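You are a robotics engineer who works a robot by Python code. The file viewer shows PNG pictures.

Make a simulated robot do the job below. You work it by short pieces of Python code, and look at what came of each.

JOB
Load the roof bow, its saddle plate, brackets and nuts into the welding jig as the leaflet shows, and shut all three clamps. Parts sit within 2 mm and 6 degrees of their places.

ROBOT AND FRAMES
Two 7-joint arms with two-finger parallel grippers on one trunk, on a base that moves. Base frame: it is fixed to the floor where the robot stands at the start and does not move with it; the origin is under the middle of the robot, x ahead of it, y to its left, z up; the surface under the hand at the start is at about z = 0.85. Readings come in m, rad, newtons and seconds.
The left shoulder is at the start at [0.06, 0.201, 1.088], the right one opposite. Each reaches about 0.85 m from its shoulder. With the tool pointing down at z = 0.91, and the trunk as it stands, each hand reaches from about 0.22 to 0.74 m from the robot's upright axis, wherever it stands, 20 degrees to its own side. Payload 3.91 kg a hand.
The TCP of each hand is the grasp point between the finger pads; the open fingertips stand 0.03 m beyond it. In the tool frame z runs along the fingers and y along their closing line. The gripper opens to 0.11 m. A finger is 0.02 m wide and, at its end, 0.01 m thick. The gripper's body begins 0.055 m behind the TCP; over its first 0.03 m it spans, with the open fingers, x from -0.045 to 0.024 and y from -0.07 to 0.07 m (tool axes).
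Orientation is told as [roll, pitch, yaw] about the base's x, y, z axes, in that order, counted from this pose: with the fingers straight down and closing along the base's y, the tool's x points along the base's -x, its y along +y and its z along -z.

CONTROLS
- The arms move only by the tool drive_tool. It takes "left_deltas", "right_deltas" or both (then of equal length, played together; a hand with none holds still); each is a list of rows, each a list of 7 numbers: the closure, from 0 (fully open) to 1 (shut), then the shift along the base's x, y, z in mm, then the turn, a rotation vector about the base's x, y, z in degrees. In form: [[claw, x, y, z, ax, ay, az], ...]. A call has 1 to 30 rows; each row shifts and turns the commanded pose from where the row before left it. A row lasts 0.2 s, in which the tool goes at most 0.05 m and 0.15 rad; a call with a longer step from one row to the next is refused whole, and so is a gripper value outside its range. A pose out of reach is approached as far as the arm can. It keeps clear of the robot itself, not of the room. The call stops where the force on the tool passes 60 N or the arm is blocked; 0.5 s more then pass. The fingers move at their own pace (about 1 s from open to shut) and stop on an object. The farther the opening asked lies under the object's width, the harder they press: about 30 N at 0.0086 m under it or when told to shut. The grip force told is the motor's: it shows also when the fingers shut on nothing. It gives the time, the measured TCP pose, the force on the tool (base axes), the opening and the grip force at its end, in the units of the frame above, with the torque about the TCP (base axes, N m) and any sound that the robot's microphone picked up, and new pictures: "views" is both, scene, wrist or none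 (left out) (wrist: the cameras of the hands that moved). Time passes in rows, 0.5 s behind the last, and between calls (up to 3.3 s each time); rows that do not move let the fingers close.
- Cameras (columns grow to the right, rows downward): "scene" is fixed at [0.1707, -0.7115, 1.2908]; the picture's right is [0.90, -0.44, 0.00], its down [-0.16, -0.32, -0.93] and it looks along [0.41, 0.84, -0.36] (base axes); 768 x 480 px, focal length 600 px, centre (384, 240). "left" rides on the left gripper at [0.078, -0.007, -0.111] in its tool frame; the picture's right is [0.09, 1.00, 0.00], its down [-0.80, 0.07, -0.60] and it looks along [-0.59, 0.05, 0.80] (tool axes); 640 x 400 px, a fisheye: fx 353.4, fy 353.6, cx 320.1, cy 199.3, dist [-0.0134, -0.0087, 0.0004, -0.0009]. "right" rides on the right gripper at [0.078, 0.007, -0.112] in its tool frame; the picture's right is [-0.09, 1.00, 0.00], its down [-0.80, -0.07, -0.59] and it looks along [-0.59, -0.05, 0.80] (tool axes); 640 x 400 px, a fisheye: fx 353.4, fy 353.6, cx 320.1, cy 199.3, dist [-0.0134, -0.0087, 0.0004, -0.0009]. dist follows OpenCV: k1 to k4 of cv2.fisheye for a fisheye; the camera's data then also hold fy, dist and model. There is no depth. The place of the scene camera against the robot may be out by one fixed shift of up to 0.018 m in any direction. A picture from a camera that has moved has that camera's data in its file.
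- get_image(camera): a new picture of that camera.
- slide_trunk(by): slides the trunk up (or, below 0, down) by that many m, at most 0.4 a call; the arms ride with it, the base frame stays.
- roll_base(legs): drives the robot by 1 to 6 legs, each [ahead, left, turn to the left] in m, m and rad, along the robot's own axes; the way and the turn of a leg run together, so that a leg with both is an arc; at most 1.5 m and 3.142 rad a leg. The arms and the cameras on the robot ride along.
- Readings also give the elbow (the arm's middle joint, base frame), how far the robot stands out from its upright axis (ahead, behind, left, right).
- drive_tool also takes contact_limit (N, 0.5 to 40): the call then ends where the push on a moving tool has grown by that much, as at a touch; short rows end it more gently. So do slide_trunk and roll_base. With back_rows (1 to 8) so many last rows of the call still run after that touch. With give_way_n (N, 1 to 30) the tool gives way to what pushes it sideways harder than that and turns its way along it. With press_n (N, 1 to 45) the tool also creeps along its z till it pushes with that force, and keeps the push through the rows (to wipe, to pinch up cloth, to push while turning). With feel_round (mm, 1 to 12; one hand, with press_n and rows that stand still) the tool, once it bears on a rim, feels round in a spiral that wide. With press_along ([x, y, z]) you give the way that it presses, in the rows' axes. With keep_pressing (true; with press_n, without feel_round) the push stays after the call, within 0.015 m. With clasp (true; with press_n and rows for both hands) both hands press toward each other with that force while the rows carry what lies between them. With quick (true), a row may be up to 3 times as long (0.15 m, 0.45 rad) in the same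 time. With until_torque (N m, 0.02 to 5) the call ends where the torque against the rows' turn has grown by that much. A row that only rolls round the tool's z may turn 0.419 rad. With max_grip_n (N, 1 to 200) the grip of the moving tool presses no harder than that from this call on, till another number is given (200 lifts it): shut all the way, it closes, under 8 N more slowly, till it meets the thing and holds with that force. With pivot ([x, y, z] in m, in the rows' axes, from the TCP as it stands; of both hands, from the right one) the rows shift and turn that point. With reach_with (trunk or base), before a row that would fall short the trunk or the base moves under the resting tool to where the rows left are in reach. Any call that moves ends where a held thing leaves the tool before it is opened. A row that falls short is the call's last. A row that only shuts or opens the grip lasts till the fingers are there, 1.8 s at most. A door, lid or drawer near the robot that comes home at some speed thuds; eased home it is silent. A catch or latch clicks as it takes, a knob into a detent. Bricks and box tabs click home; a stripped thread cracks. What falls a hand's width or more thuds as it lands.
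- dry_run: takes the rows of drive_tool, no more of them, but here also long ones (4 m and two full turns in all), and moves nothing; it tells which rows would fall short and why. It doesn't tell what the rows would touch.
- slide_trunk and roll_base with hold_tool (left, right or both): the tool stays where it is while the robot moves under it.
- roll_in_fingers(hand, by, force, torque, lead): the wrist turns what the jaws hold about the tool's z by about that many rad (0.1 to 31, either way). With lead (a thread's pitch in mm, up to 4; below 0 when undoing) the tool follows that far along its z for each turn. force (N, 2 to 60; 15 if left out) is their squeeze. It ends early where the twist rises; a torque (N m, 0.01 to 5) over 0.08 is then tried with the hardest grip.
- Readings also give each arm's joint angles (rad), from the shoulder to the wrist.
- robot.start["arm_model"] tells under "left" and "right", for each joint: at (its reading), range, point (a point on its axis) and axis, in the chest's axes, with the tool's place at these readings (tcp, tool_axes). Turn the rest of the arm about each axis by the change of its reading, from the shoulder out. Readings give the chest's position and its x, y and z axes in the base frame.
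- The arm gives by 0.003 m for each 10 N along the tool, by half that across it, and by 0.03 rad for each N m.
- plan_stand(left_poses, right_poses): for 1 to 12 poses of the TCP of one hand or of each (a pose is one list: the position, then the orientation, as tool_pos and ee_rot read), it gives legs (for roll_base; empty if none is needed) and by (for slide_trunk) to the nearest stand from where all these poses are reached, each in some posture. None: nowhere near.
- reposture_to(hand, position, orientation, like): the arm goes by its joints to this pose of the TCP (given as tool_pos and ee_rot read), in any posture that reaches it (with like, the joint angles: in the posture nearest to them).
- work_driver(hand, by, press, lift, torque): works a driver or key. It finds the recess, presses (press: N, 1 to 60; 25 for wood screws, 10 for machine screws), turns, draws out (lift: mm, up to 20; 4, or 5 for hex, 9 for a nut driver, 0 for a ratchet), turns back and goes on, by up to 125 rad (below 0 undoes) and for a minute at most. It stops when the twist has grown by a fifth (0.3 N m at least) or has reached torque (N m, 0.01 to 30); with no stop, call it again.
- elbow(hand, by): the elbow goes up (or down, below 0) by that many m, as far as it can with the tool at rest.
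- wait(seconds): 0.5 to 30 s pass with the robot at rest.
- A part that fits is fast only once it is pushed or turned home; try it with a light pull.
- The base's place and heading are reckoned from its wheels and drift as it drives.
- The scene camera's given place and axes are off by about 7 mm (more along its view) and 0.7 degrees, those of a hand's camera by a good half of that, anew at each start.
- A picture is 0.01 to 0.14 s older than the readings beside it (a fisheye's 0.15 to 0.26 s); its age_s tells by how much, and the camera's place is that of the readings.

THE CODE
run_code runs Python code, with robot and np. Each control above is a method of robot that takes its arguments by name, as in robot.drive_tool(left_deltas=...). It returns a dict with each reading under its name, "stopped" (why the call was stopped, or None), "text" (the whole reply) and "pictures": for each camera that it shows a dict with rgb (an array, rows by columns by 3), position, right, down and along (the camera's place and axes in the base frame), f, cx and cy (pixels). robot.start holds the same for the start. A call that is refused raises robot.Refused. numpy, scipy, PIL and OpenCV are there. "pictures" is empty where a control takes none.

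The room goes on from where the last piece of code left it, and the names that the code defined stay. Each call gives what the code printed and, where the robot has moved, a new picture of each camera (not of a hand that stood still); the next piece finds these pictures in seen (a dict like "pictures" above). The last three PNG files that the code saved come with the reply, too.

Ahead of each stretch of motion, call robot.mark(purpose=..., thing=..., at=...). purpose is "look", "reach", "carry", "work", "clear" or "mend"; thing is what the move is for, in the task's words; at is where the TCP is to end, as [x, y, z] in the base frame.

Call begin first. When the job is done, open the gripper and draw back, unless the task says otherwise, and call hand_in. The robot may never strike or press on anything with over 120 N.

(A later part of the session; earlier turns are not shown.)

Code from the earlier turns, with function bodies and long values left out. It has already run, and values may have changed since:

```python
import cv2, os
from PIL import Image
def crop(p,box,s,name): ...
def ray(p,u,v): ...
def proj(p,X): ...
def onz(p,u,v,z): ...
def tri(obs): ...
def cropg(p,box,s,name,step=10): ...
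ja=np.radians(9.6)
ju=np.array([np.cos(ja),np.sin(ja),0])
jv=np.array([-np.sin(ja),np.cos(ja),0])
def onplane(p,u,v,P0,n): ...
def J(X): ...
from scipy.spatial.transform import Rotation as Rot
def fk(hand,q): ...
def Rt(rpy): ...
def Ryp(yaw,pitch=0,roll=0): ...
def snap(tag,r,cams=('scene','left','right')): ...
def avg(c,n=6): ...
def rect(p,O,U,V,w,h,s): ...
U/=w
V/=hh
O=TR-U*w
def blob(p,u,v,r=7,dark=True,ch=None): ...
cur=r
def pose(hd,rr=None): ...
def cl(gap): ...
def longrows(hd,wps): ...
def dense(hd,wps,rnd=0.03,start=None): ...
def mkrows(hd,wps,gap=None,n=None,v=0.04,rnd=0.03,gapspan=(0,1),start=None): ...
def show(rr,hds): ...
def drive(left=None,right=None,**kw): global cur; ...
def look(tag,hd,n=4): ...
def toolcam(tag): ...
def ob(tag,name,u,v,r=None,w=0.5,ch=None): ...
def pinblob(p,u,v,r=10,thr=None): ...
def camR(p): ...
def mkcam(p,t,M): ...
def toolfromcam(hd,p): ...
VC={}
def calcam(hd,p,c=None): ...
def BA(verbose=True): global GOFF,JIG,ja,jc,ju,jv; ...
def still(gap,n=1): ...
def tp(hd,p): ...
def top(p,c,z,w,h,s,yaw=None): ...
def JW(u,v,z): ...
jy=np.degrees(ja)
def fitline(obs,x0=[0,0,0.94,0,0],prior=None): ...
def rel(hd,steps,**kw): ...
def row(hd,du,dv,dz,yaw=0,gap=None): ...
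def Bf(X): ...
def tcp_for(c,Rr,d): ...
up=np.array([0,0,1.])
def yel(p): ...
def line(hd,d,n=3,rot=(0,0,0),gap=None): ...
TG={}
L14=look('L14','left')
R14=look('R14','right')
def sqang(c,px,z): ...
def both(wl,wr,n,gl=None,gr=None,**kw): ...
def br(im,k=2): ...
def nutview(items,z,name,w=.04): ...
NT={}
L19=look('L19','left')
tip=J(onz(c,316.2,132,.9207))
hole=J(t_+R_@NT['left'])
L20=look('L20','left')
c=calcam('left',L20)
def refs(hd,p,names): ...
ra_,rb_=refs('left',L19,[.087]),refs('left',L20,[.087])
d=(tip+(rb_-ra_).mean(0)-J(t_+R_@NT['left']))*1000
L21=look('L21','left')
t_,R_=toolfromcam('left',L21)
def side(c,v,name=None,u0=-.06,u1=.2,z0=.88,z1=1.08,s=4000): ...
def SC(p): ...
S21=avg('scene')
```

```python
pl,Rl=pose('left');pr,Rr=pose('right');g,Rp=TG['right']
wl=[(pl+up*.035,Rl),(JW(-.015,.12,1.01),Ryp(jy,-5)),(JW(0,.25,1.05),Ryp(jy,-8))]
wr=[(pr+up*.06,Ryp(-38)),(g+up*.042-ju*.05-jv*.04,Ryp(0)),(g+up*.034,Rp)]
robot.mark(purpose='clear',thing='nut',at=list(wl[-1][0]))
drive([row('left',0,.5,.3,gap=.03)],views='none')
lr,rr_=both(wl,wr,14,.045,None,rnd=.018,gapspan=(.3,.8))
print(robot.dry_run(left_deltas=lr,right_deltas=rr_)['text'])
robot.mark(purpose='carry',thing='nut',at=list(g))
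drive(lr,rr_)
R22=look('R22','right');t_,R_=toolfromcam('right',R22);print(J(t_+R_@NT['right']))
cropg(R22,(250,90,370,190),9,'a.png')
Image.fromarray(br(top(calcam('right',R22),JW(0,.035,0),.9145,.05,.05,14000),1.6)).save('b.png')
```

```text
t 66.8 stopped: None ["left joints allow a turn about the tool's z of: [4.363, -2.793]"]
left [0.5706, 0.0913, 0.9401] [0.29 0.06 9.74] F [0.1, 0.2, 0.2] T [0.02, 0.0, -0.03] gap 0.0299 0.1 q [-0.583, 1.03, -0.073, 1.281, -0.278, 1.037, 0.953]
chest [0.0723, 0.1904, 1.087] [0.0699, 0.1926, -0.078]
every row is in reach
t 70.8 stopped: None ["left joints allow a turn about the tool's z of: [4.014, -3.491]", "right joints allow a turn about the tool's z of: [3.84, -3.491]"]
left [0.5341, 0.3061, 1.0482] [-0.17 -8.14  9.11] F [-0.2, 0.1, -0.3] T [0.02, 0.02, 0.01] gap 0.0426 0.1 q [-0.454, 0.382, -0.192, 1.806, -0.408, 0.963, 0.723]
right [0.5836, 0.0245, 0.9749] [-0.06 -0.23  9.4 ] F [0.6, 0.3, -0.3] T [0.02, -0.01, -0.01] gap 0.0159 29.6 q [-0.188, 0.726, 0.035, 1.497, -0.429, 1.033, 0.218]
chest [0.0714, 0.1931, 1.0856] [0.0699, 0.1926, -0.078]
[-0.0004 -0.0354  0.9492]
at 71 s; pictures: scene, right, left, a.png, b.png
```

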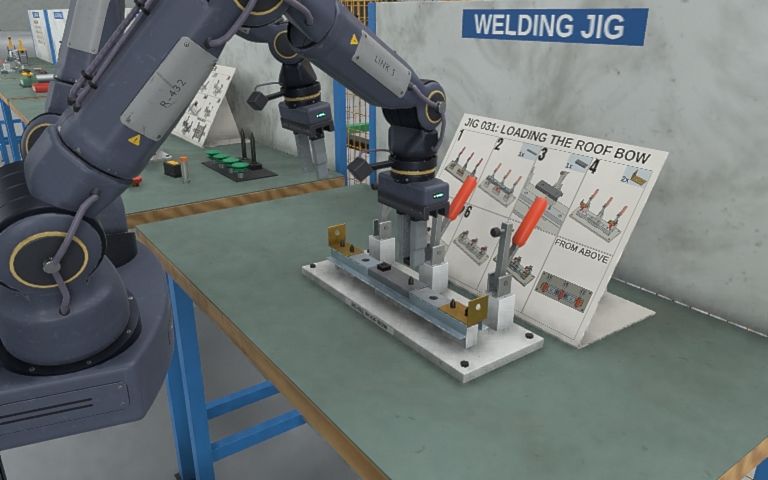

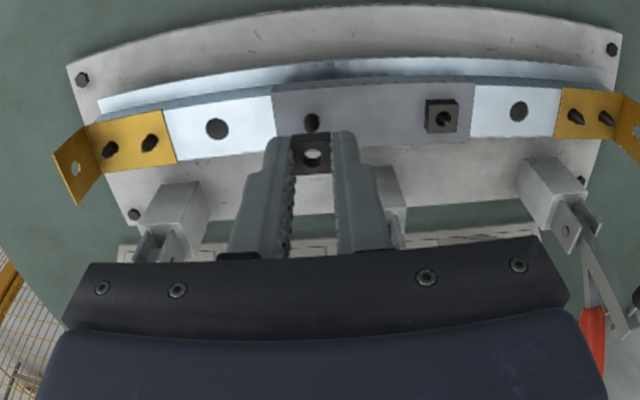

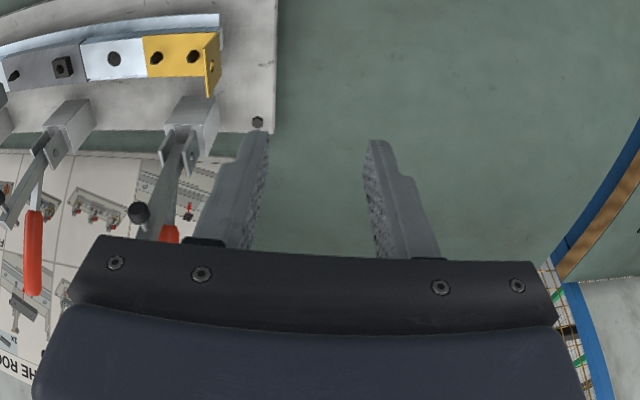

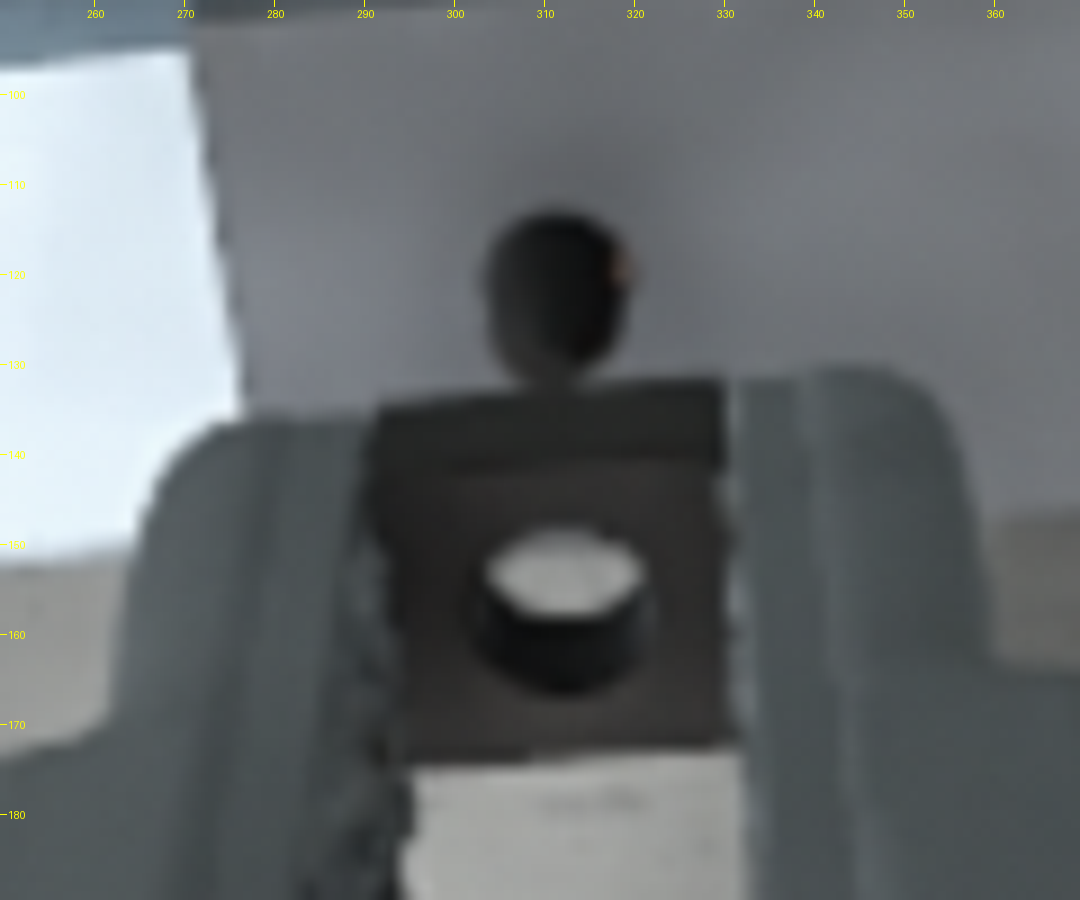

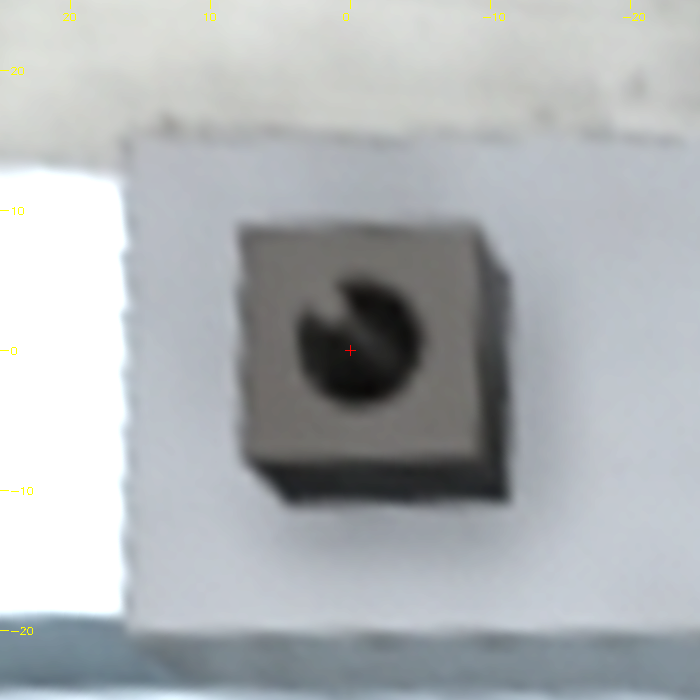

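```python
c=calcam('right',R22);tip=J(onz(c,310.8,130,.9207));base=J(onz(c,311.3,120,.9075));hole=J(t_+R_@NT['right']);d=((tip+base)/2-hole)*1000;print(tip,base,d)
assert np.abs(d[:2]).max()<2
drive([row('right',d[0],d[1],-5)]+[row('right',0,0,-5)]*3+[row('right',0,0,-3)]*4+[row('right',0,0,-2.2),row('right',0,0,-1.5)],contact_limit=7)
R23=look('R23','right');t_,R_=toolfromcam('right',R23);print(J(t_+R_@NT['right']))
cropg(R23,(250,90,490,200),5,'a.png');cropg(avg('scene'),(350,230,450,310),10,'b.png')
```

```text
[-0.0001 -0.0364  0.9207] [ 0.0002 -0.0364  0.9075] [  0.4133  -0.9553 -35.1422]
t 73.1 stopped: None ["left joints allow a turn about the tool's z of: [4.189, -3.491]"]
left [0.5354, 0.3042, 1.014] [-0.17 -8.02  9.11] F [-0.4, 0.3, 0.1] T [0.03, -0.01, 0.0] gap 0.0001 23.9 q [-0.435, 0.443, -0.204, 1.85, -0.422, 0.855, 0.742]
chest [0.0714, 0.1932, 1.0856] [0.0699, 0.1926, -0.078]
[-0.0004 -0.0352  0.9492]
at 73 s; pictures: scene, left, a.png, b.png
```

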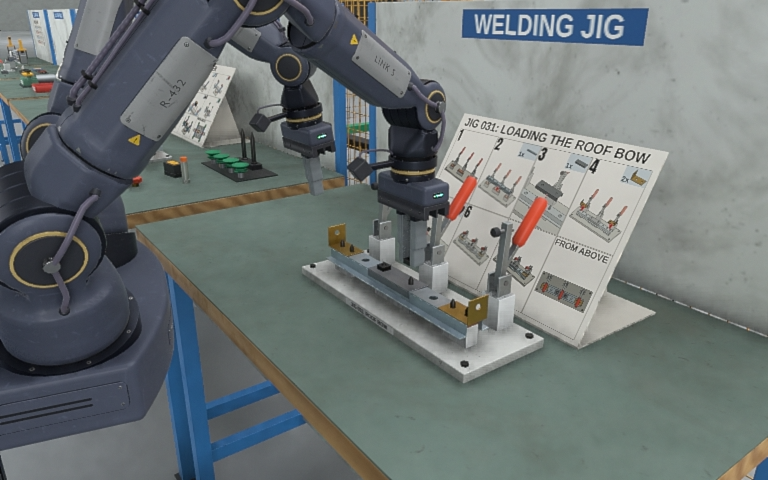

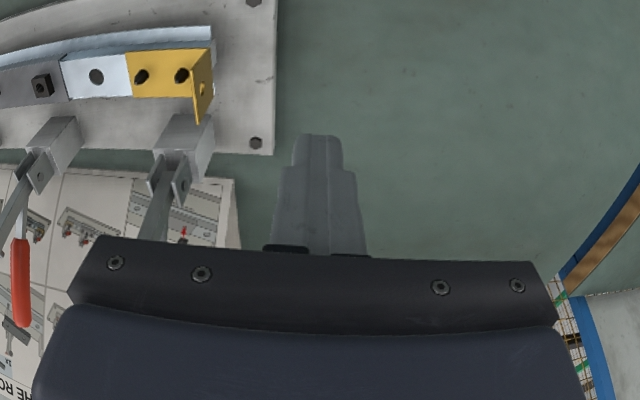

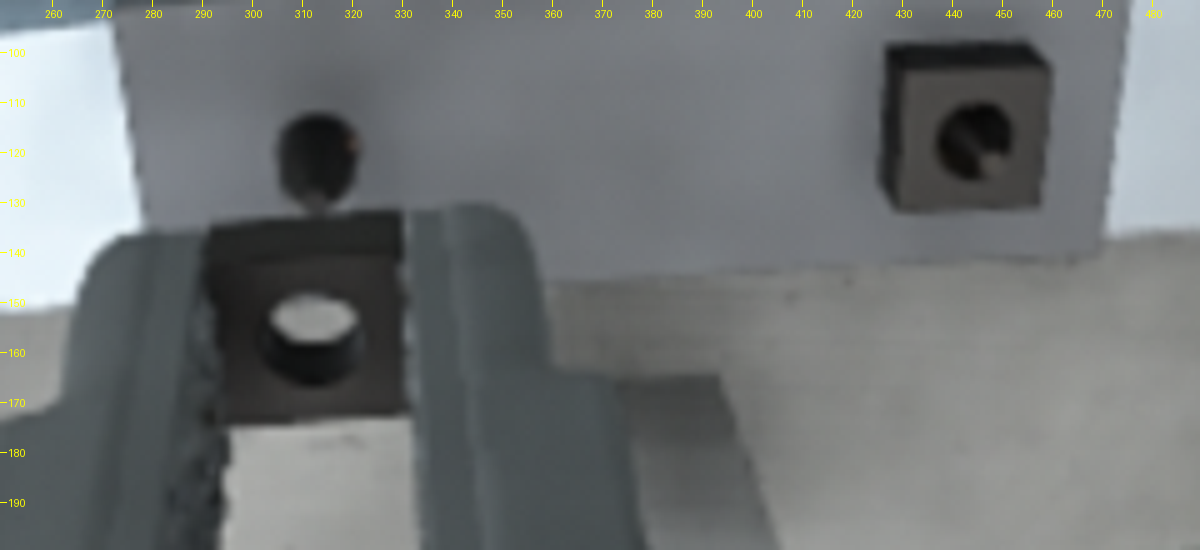

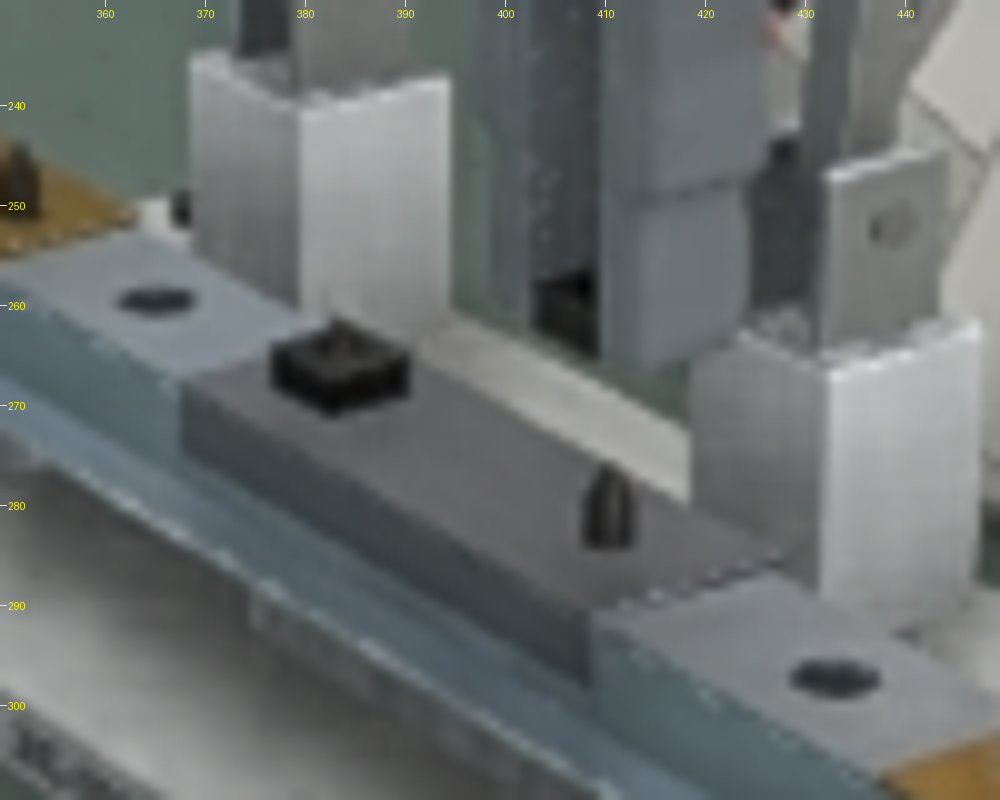

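```python
c=calcam('right',R23);tip=J(onz(c,312.7,130,.9207));base=J(onz(c,313.1,119.5,.9075));hole=J(t_+R_@NT['right']);d=((tip+base)/2-hole)*1000;print(tip,base,d)
assert np.abs(d[:2]).max()<2
robot.mark(purpose='carry',thing='nut',at=list(TG['right'][0]))
drive(right=[row('right',d[0],d[1],-5)]+[row('right',0,0,-5)]*3+[row('right',0,0,-3)]*4+[row('right',0,0,-2.2),row('right',0,0,-1.5)],contact_limit=7)
R24=look('R24','right');t_,R_=toolfromcam('right',R24);print(J(t_+R_@NT['right']))
cropg(R24,(250,100,500,210),5,'a.png');cropg(avg('scene'),(350,230,450,310),10,'b.png')
```

```text
[-0.0001 -0.0352  0.9207] [-0.0001 -0.0352  0.9075] [  0.3189   0.0152 -35.0528]
t 75.3 stopped: None ["right joints allow a turn about the tool's z of: [3.84, -3.665]"]
right [0.5838, 0.0228, 0.9412] [-0.17 -0.23  9.4 ] F [-0.2, -1.4, 7.5] T [-0.03, 0.05, 0.03] gap 0.0159 30.4 q [-0.176, 0.784, 0.019, 1.52, -0.447, 0.951, 0.23]
chest [0.0711, 0.1931, 1.0858] [0.0699, 0.1926, -0.078]
[ 0.0004 -0.0361  0.9135]
at 75 s; pictures: scene, right, a.png, b.png
```

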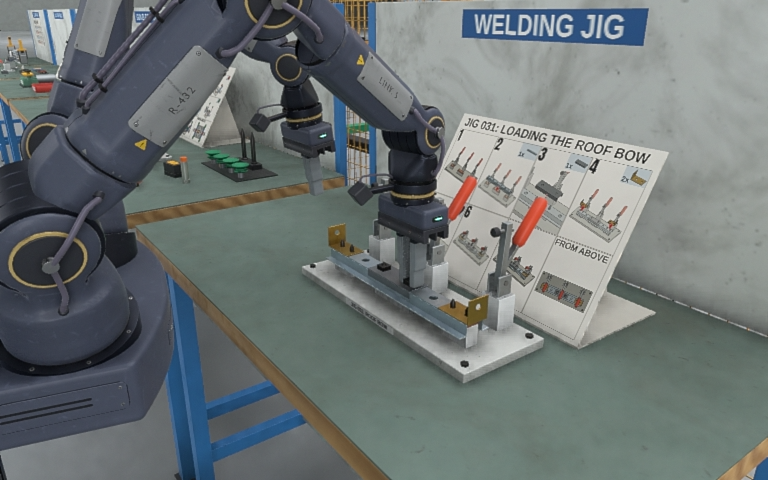

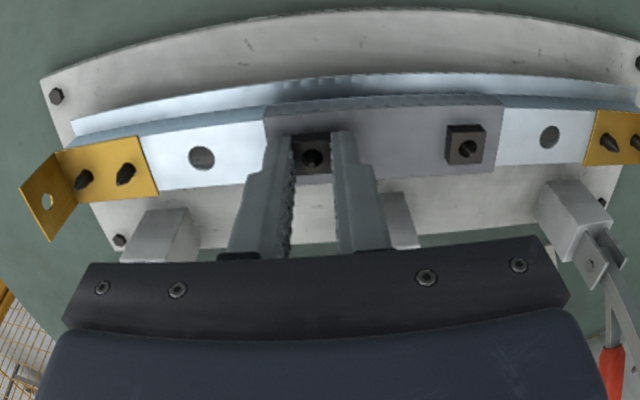

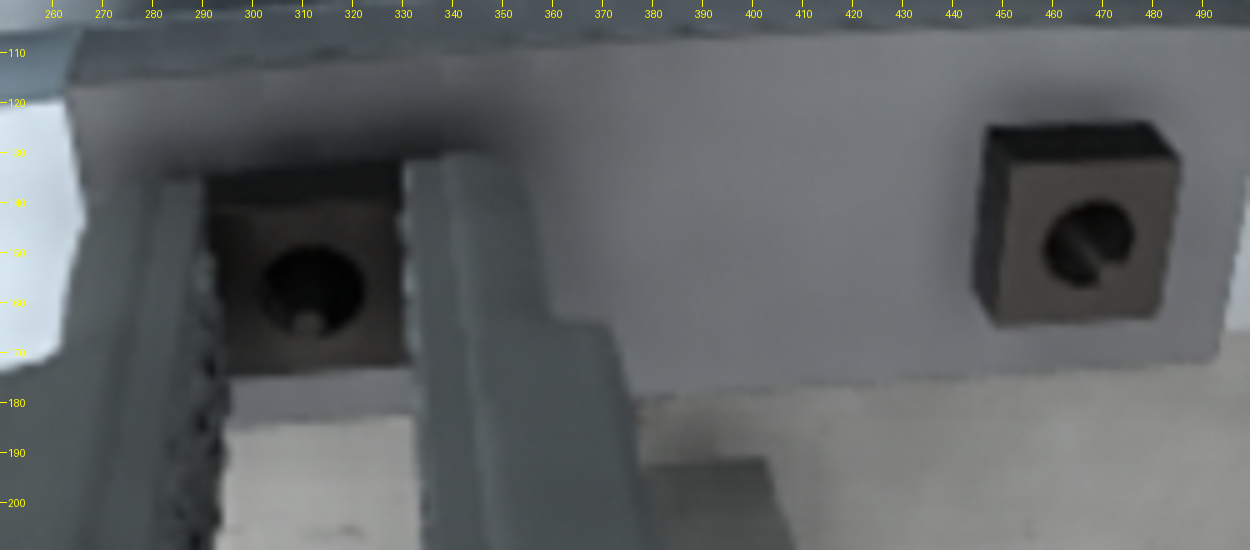

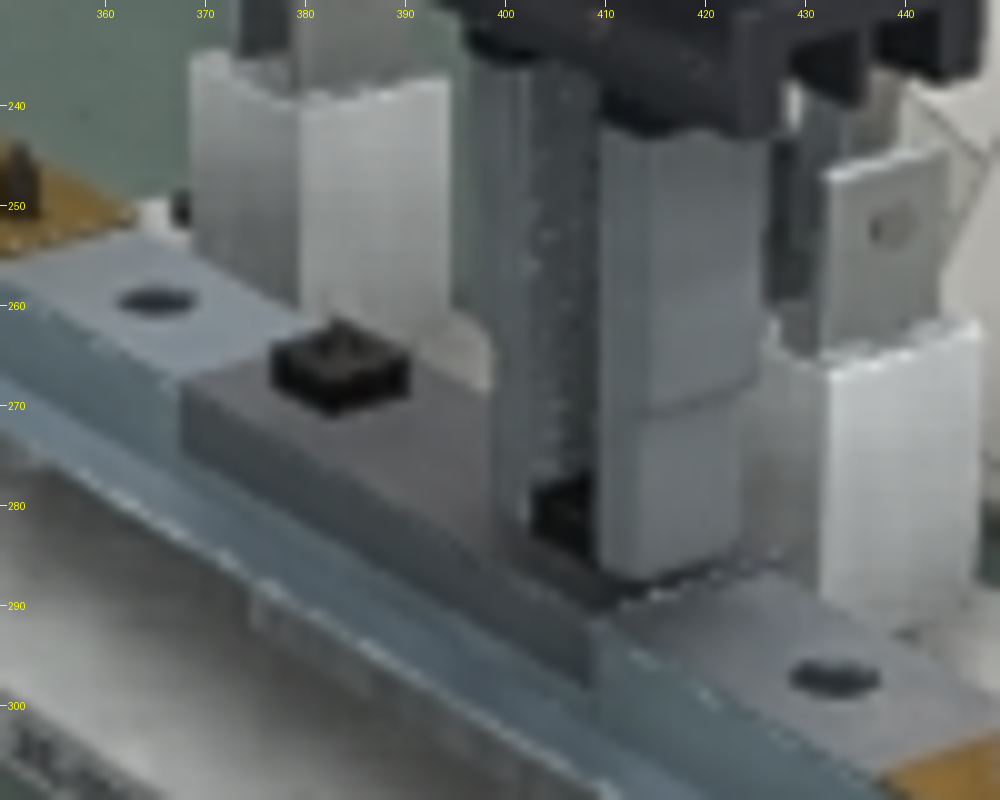

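```python
jy=np.degrees(ja);PU,PZ=.0765,.9335;GU,GZ=.138,1.0235
def arc(v,th):
    a=np.radians(th);du,dz=GU-PU,GZ-PZ
    c=JW(PU+du*np.cos(a)-dz*np.sin(a),v,PZ+du*np.sin(a)+dz*np.cos(a));Rr=Ryp(jy,-8-22*th/95)
    return tcp_for(c,Rr,.012),Rr
pr,Rr=pose('right')
w=[(pr+up*.04-ju*.003,Rr),(JW(0,0,1.04),Ryp(jy,-5)),(JW(.09,0,1.06),Ryp(jy,-8)),arc(0,0)]
print(robot.dry_run(right_deltas=longrows('right',w+[arc(0,t) for t in range(10,101,10)]))['text'])
robot.mark(purpose='clear',thing='nut',at=list(w[0][0]))
drive(right=[row('right',0,0,1,gap=.03)],views='none')
robot.mark(purpose='reach',thing='middle clamp',at=list(arc(0,0)[0]))
drive(right=mkrows('right',w,gap=.045,v=.028,rnd=.02,gapspan=(.1,.4)))
R25=look('R25','right');L25=look('L25','left');S25=avg('scene');print(J(pose('right')[0]),J(tp('right',R25)[0]),J(arc(0,0)[0]))
side(calcam('left',L25),0,'a.png');cropg(S25,(310,130,560,350),5,'b.png')
```

```text
every row is in reach
t 76.0 stopped: None ["right joints allow a turn about the tool's z of: [3.84, -3.665]"]
right [0.5826, 0.0225, 0.939] [0.06 0.06 9.4 ] F [-0.7, 0.1, 1.0] T [0.01, 0.04, -0.05] gap 0.0299 0.0 q [-0.175, 0.785, 0.019, 1.52, -0.445, 0.951, 0.229]
chest [0.0713, 0.1931, 1.0856] [0.0699, 0.1926, -0.078]
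t 78.8 stopped: None ["right joints allow a turn about the tool's z of: [3.142, -3.316]"]
right [0.7102, 0.0843, 1.0362] [-0.23 -7.96  9.74] F [0.2, 0.3, 0.4] T [-0.01, 0.0, -0.02] gap 0.0448 0.0 q [-0.291, 1.004, 0.056, 0.843, -0.412, 1.285, 0.161]
chest [0.0717, 0.1934, 1.0856] [0.0699, 0.1926, -0.078]
[0.1356 0.0037 1.0362] [0.1369 0.0036 1.035 ] [0.1363 0.     1.0354]
at 79 s; pictures: scene, right, a.png, b.png
```

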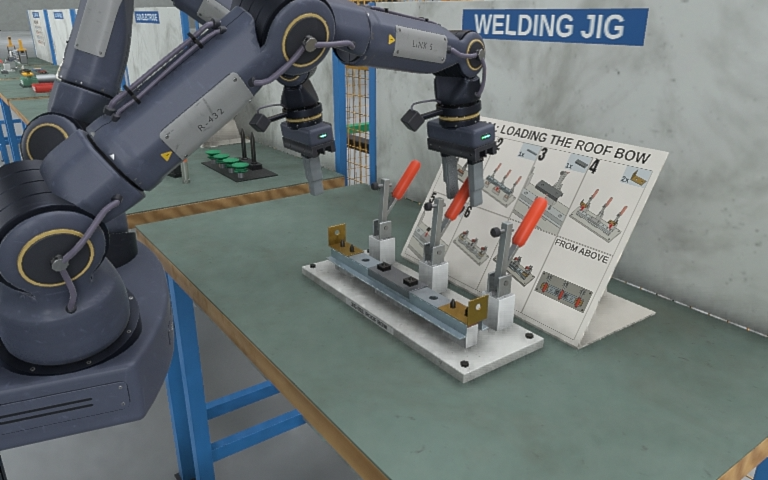

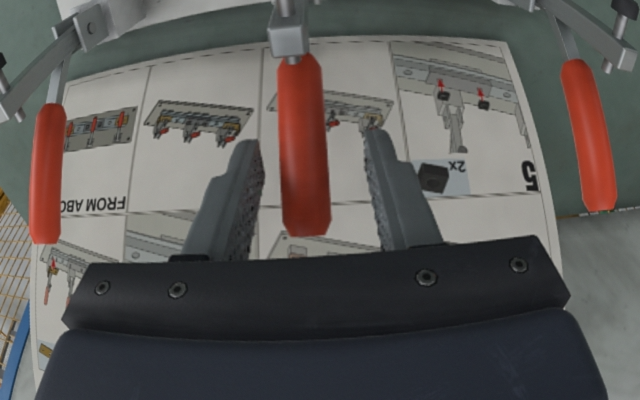

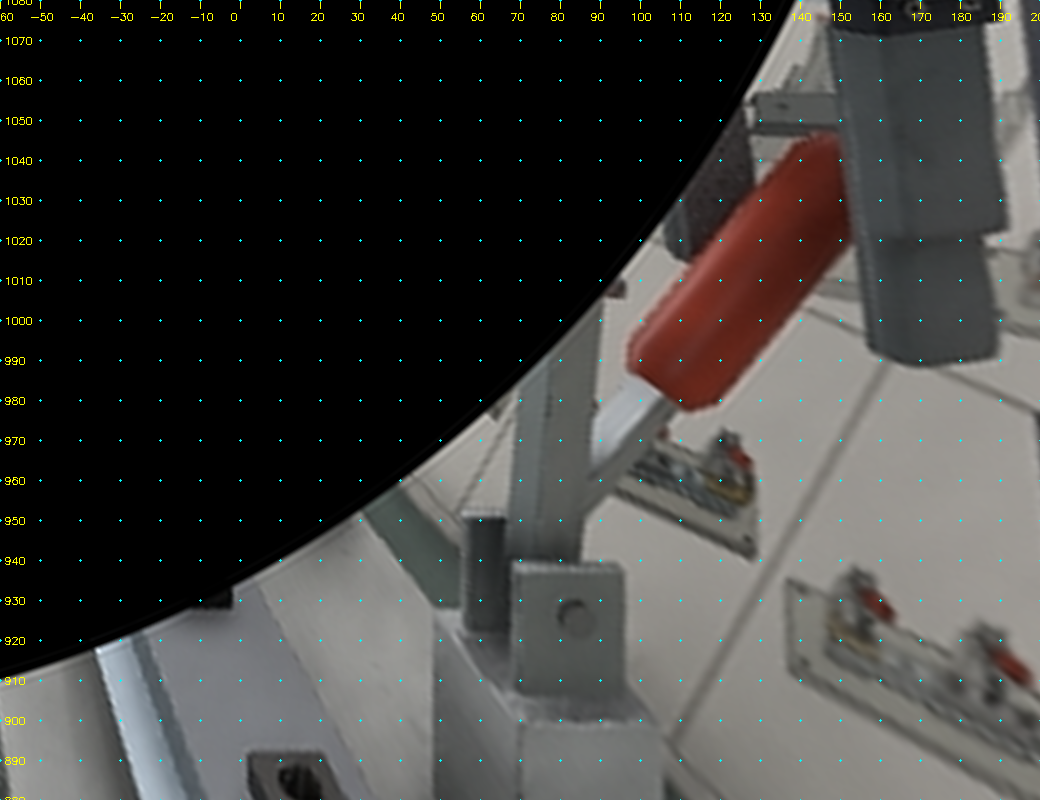

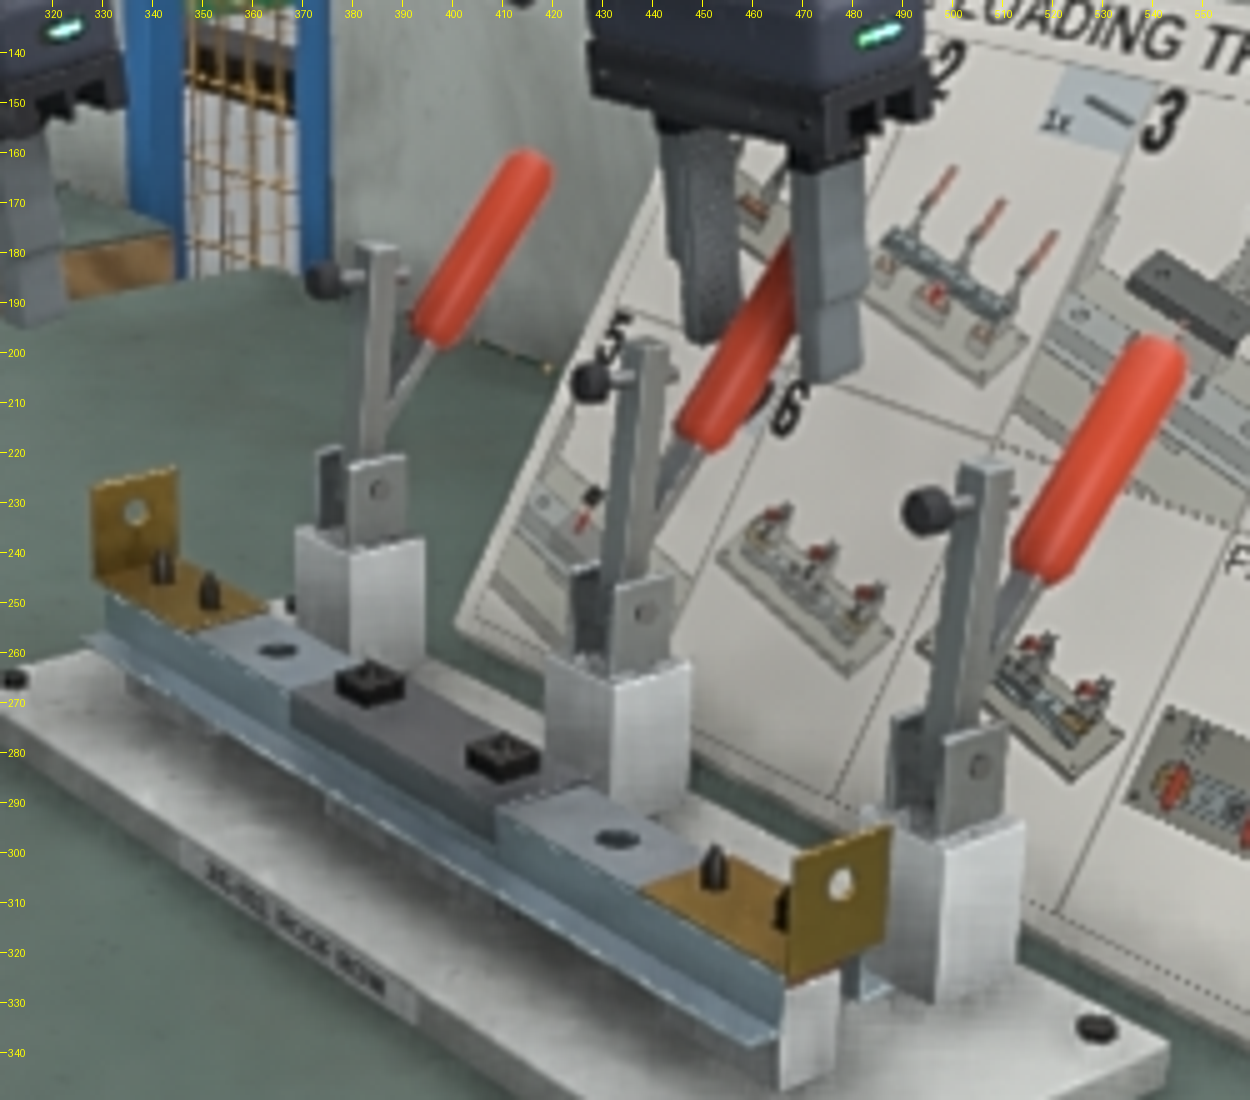

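```python
c=calcam('right',R25);hv=J(onplane(c,303,160,JW(GU,0,GZ),-ju*.78+up*.63));print(hv)
Image.fromarray(br(rect(c,O-U*.02+V*.1,U,V,.45,.21,3300),1.4)).save('a.png')
def arcrows(hd,v,ths):
    rows=[]
    for a,b in zip(ths[:-1],ths[1:]):
        (p,Ra),(q,Rb)=arc(v,a),arc(v,b)
        rows.append([1.0]+[float(x) for x in (q-p)*1000]+[float(x) for x in Rot.from_matrix(Rb@Ra.T).as_rotvec(degrees=True)])
    return rows
robot.mark(purpose='work',thing='middle clamp',at=list(arc(0,95)[0]))
drive(right=[row('right',0,hv[1]*1000-3.6,0,gap=.035)]+still(0),max_grip_n=18,views='none')
drive(right=arcrows('right',0,[0,4,11,19,27,35,43,51,59,66,72,76]))
def cstate(hd,v):
    p,Rr=pose(hd);g=J(p+Rr[:,2]*.012);F=np.array(cur[hd+'_force']);rv=np.array([g[0]-PU,g[2]-PZ]);r_=np.linalg.norm(rv);rv/=r_;f=np.array([F@ju,F[2]])
    print(hd,'grip',g,'r',r_,'th',np.degrees(np.arctan2(rv[1],rv[0])-np.arctan2(GZ-PZ,GU-PU)),'Frad',f@rv,'Ftan',f@[-rv[1],rv[0]],'Fv',F@jv)
cstate('right',0)
L26=look('L26','left');side(calcam('left',L26),0,'b.png');side(SC(avg('scene')),0,'c.png')
```

```text
[0.1343 0.0002 1.019 ]
t 80.4 stopped: None ["right joints allow a turn about the tool's z of: [3.142, -3.316]"]
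right [0.7118, 0.0791, 1.0358] [ 0.11 -8.25  9.74] F [-2.1, 1.5, 0.8] T [0.17, 0.15, 0.02] gap 0.02 17.5 q [-0.281, 1.0, 0.059, 0.841, -0.405, 1.285, 0.152]
chest [0.0716, 0.1934, 1.0856] [0.0699, 0.1926, -0.078]
t 83.0 stopped: None ["right joints allow a turn about the tool's z of: [3.84, -3.84]"]
right [0.5776, 0.0583, 1.0311] [ -0.23 -26.7    9.74] F [-3.8, 0.8, 9.4] T [-0.14, -0.24, 0.03] gap 0.0201 17.9 q [-0.349, 0.476, -0.035, 1.829, -0.648, 0.555, 0.503]
chest [0.0702, 0.195, 1.0863] [0.0698, 0.1926, -0.078]
right grip [ 0.0059 -0.0002  1.0204] r 0.11194968680983743 th 73.44491161464136 Frad 9.575836440644036 Ftan -3.1214637704923858 Fv 1.41415005976637
at 83 s; pictures: scene, right, a.png, b.png, c.png
```

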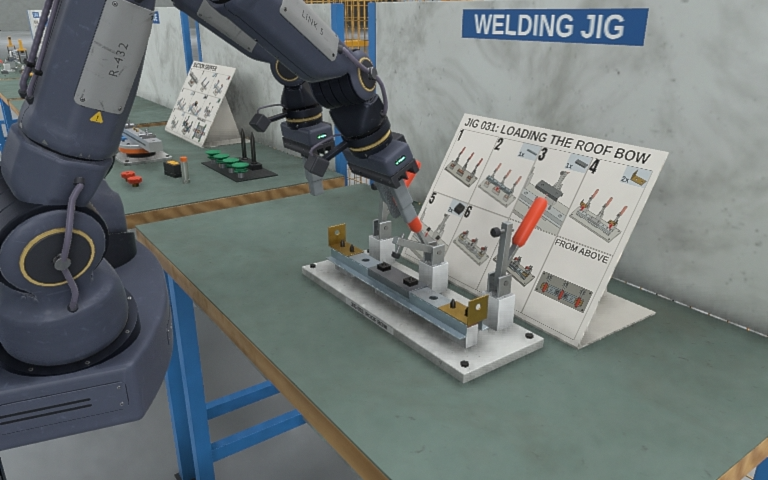

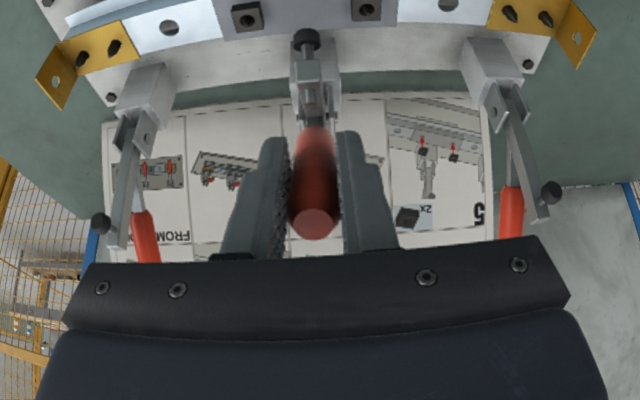

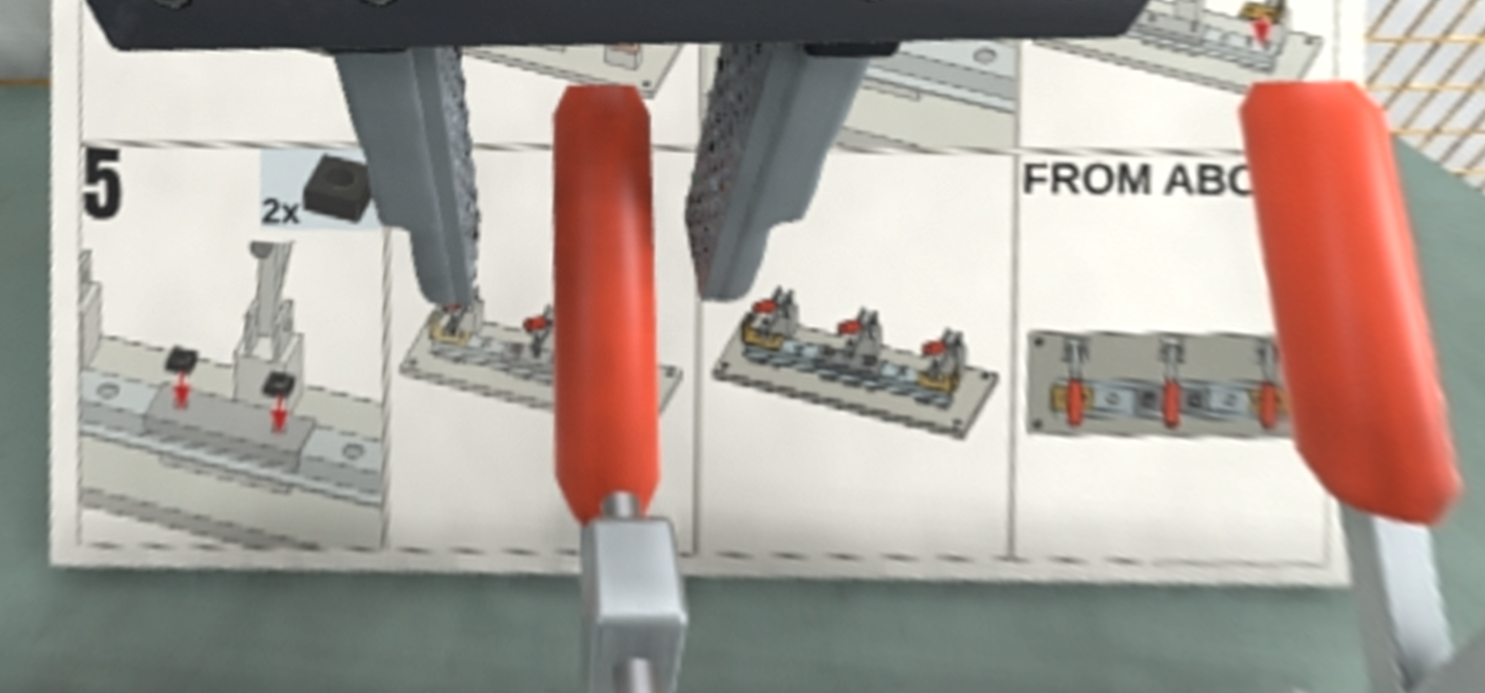

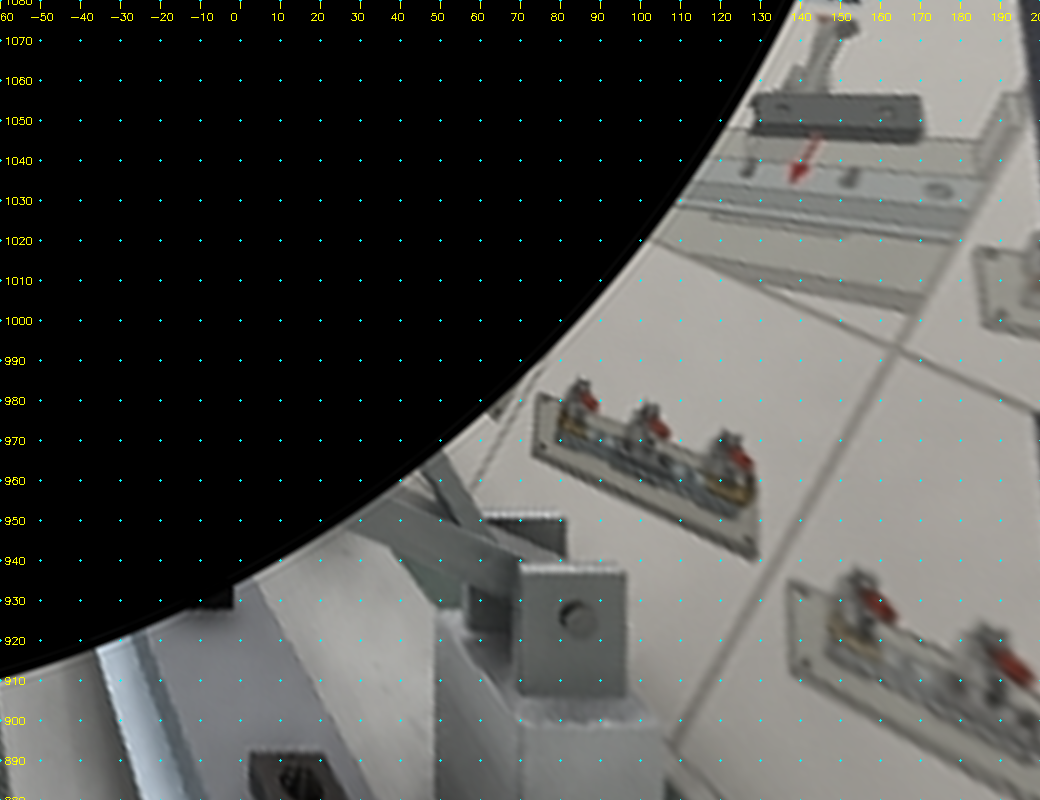

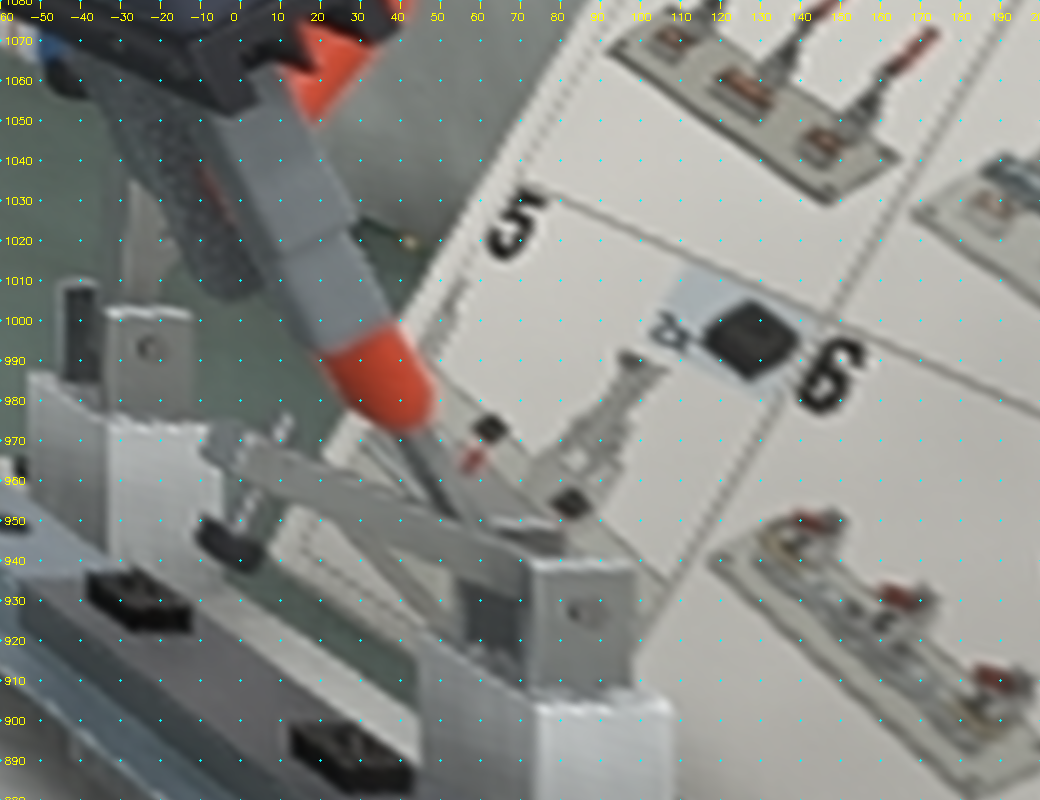

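```python
def addrad(rows,th,mm,k):
    a=np.radians(th)+np.arctan2(GZ-PZ,GU-PU);d=(ju*np.cos(a)+up*np.sin(a))*mm/k
    for r_ in rows[:k]:
        for i in range(3):r_[1+i]+=float(d[i])
    return rows
drive(right=addrad(arcrows('right',0,[76,80,84,88,91,94,96,98,99.5]),80,2,2),max_grip_n=30,contact_limit=22)
cstate('right',0)
L27=look('L27','left');side(calcam('left',L27),0,'b.png');side(SC(avg('scene')),0,'c.png')
```

```text
t 85.3 stopped: None ["right joints allow a turn about the tool's z of: [4.189, -4.014]", 'heard: click']
right [0.5453, 0.0533, 0.9961] [ -0.52 -31.57  10.2 ] F [-8.3, 4.0, 6.8] T [-0.19, -0.36, -0.07] gap 0.02 29.8 q [-0.506, 0.469, -0.26, 2.044, -0.883, 0.271, 0.766]
chest [0.0715, 0.1943, 1.0876] [0.0698, 0.1926, -0.078]
right grip [-0.0259  0.0002  0.9859] r 0.1150117906426008 th 97.25540801119433 Frad 9.799696059881137 Ftan -2.6252394204714173 Fv 5.3107508997460044
at 85 s; pictures: scene, right, b.png, c.png
```

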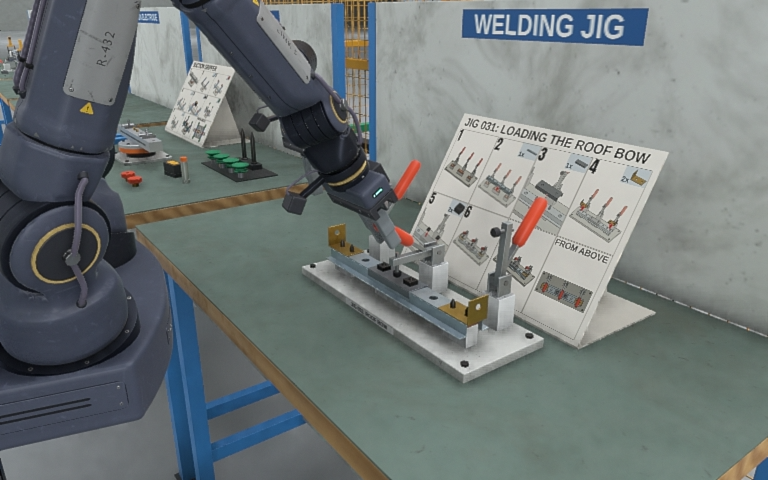

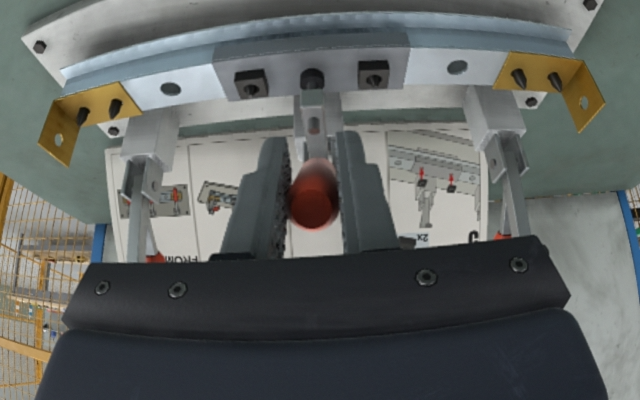

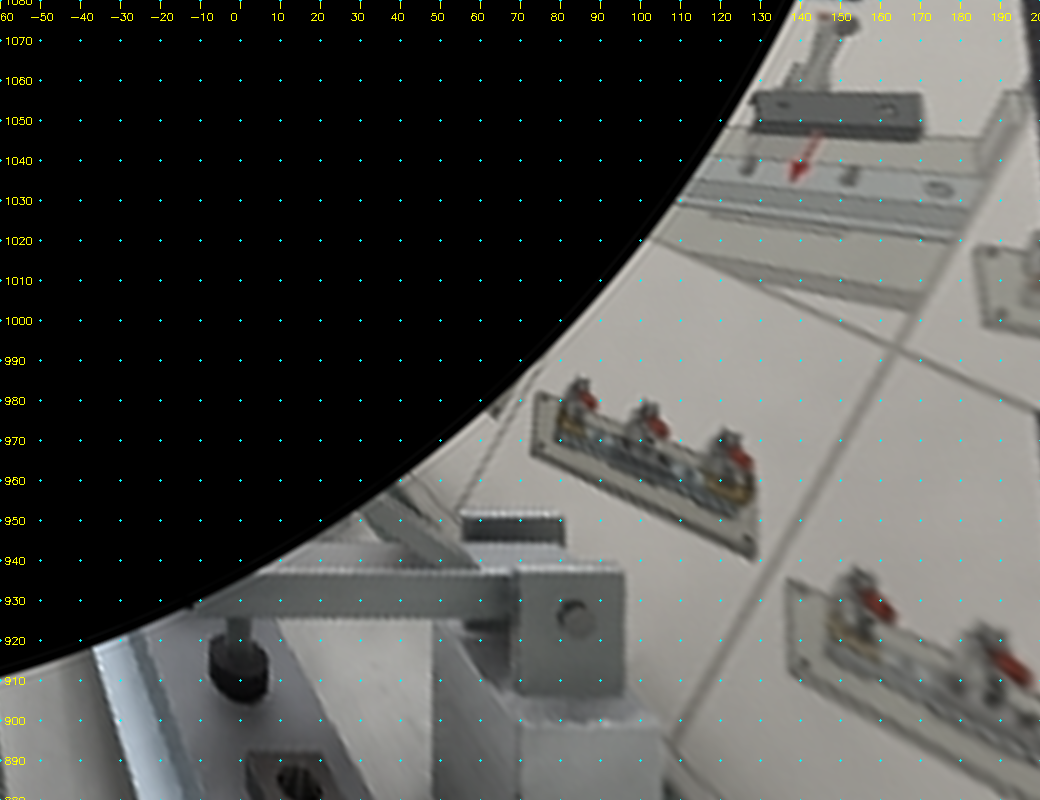

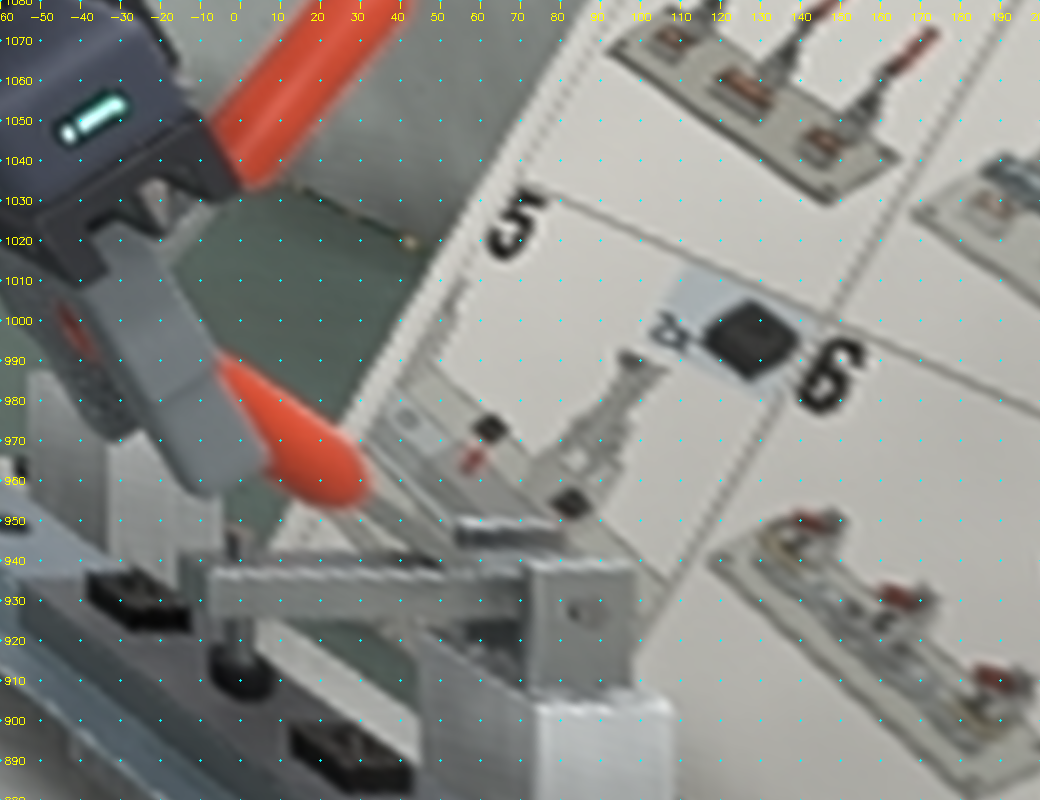

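```python
def arc(v,th):
    a=np.radians(th);k=1+0.03*th/95;du,dz=(GU-PU)*k,(GZ-PZ)*k
    c=JW(PU+du*np.cos(a)-dz*np.sin(a),v,PZ+du*np.sin(a)+dz*np.cos(a));Rr=Ryp(jy,-8-14*th/95)
    return tcp_for(c,Rr,.012),Rr
robot.mark(purpose='clear',thing='middle clamp',at=list(JW(-.03,0,1.06)))
drive(right=[row('right',-1,.5,1,gap=.045)],views='none')
wr=[(JW(-.025,0,1.062),Ryp(jy,-25)),(JW(0.02,-.145,1.07),Ryp(jy,-12)),(JW(.09,-.145,1.06),Ryp(jy,-8)),arc(-.145,0)]
wl=[(JW(-.005,.24,1.055),Ryp(jy,-8)),(JW(0.02,.145,1.07),Ryp(jy,-8)),(JW(.09,.145,1.06),Ryp(jy,-8)),arc(.145,0)]
rr_=mkrows('right',wr,n=15,rnd=.02);lr=still(0,3)+mkrows('left',wl,gap=.045,n=12,rnd=.02,gapspan=(0,.3))
txt=robot.dry_run(left_deltas=lr,right_deltas=rr_)['text'];print(txt);assert txt.startswith('every')
robot.mark(purpose='reach',thing='outer clamps',at=list(arc(-.145,0)[0]))
drive(left=lr,right=rr_)
L28=look('L28','left');R28=look('R28','right')
def redv(hd,p):
    im=p['rgb'].astype(float)[160,240:390];m=(im[:,0]>1.6*im[:,1])&(im[:,0]>50);x=np.nonzero(m)[0]+240
    return J(onplane(calcam(hd,p),(x.min()+x.max())/2,160,JW(GU,0,GZ),-ju*.78+up*.63))
DV={}
for hd,p,v in(('left',L28,.145),('right',R28,-.145)):
    t_=J(tp(hd,p)[0]);h_=redv(hd,p);DV[hd]=(J(arc(h_[1],0)[0])-t_)*1000;print(hd,t_,h_,DV[hd])
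```

```text
t 86.4 stopped: None ["right joints allow a turn about the tool's z of: [4.189, -4.014]"]
right [0.5479, 0.0504, 0.9933] [ -0.34 -31.05   9.51] F [-0.4, 0.8, -0.7] T [0.02, 0.01, -0.02] gap 0.0448 0.1 q [-0.501, 0.471, -0.257, 2.042, -0.874, 0.274, 0.766]
chest [0.0718, 0.1939, 1.0871] [0.07, 0.1926, -0.078]
every row is in reach
t 89.9 stopped: None ["left joints allow a turn about the tool's z of: [3.84, -2.793]", "right joints allow a turn about the tool's z of: [3.316, -2.967]"]
left [0.6884, 0.2245, 1.0352] [-0.06 -7.79  9.97] F [-0.1, -0.4, -0.1] T [0.0, -0.02, 0.02] gap 0.0446 0.1 q [-0.387, 0.887, -0.138, 1.066, -0.321, 1.189, 0.646]
right [0.7356, -0.0629, 1.033] [ 0.17 -8.19  9.8 ] F [0.7, -0.6, 0.2] T [0.02, -0.03, 0.02] gap 0.0448 0.2 q [-0.065, 0.998, 0.024, 0.693, -0.347, 1.34, -0.136]
chest [0.0729, 0.1936, 1.0863] [0.0699, 0.1926, -0.078]
left [0.136  0.1466 1.0348] [0.1338 0.1451 1.0183] [ 0.2834 -1.5621  0.6122]
right [ 0.1365 -0.1456  1.0327] [ 0.1334 -0.146   1.0178] [-0.1922 -0.349   2.6552]
at 90 s; pictures: scene, right, left
```

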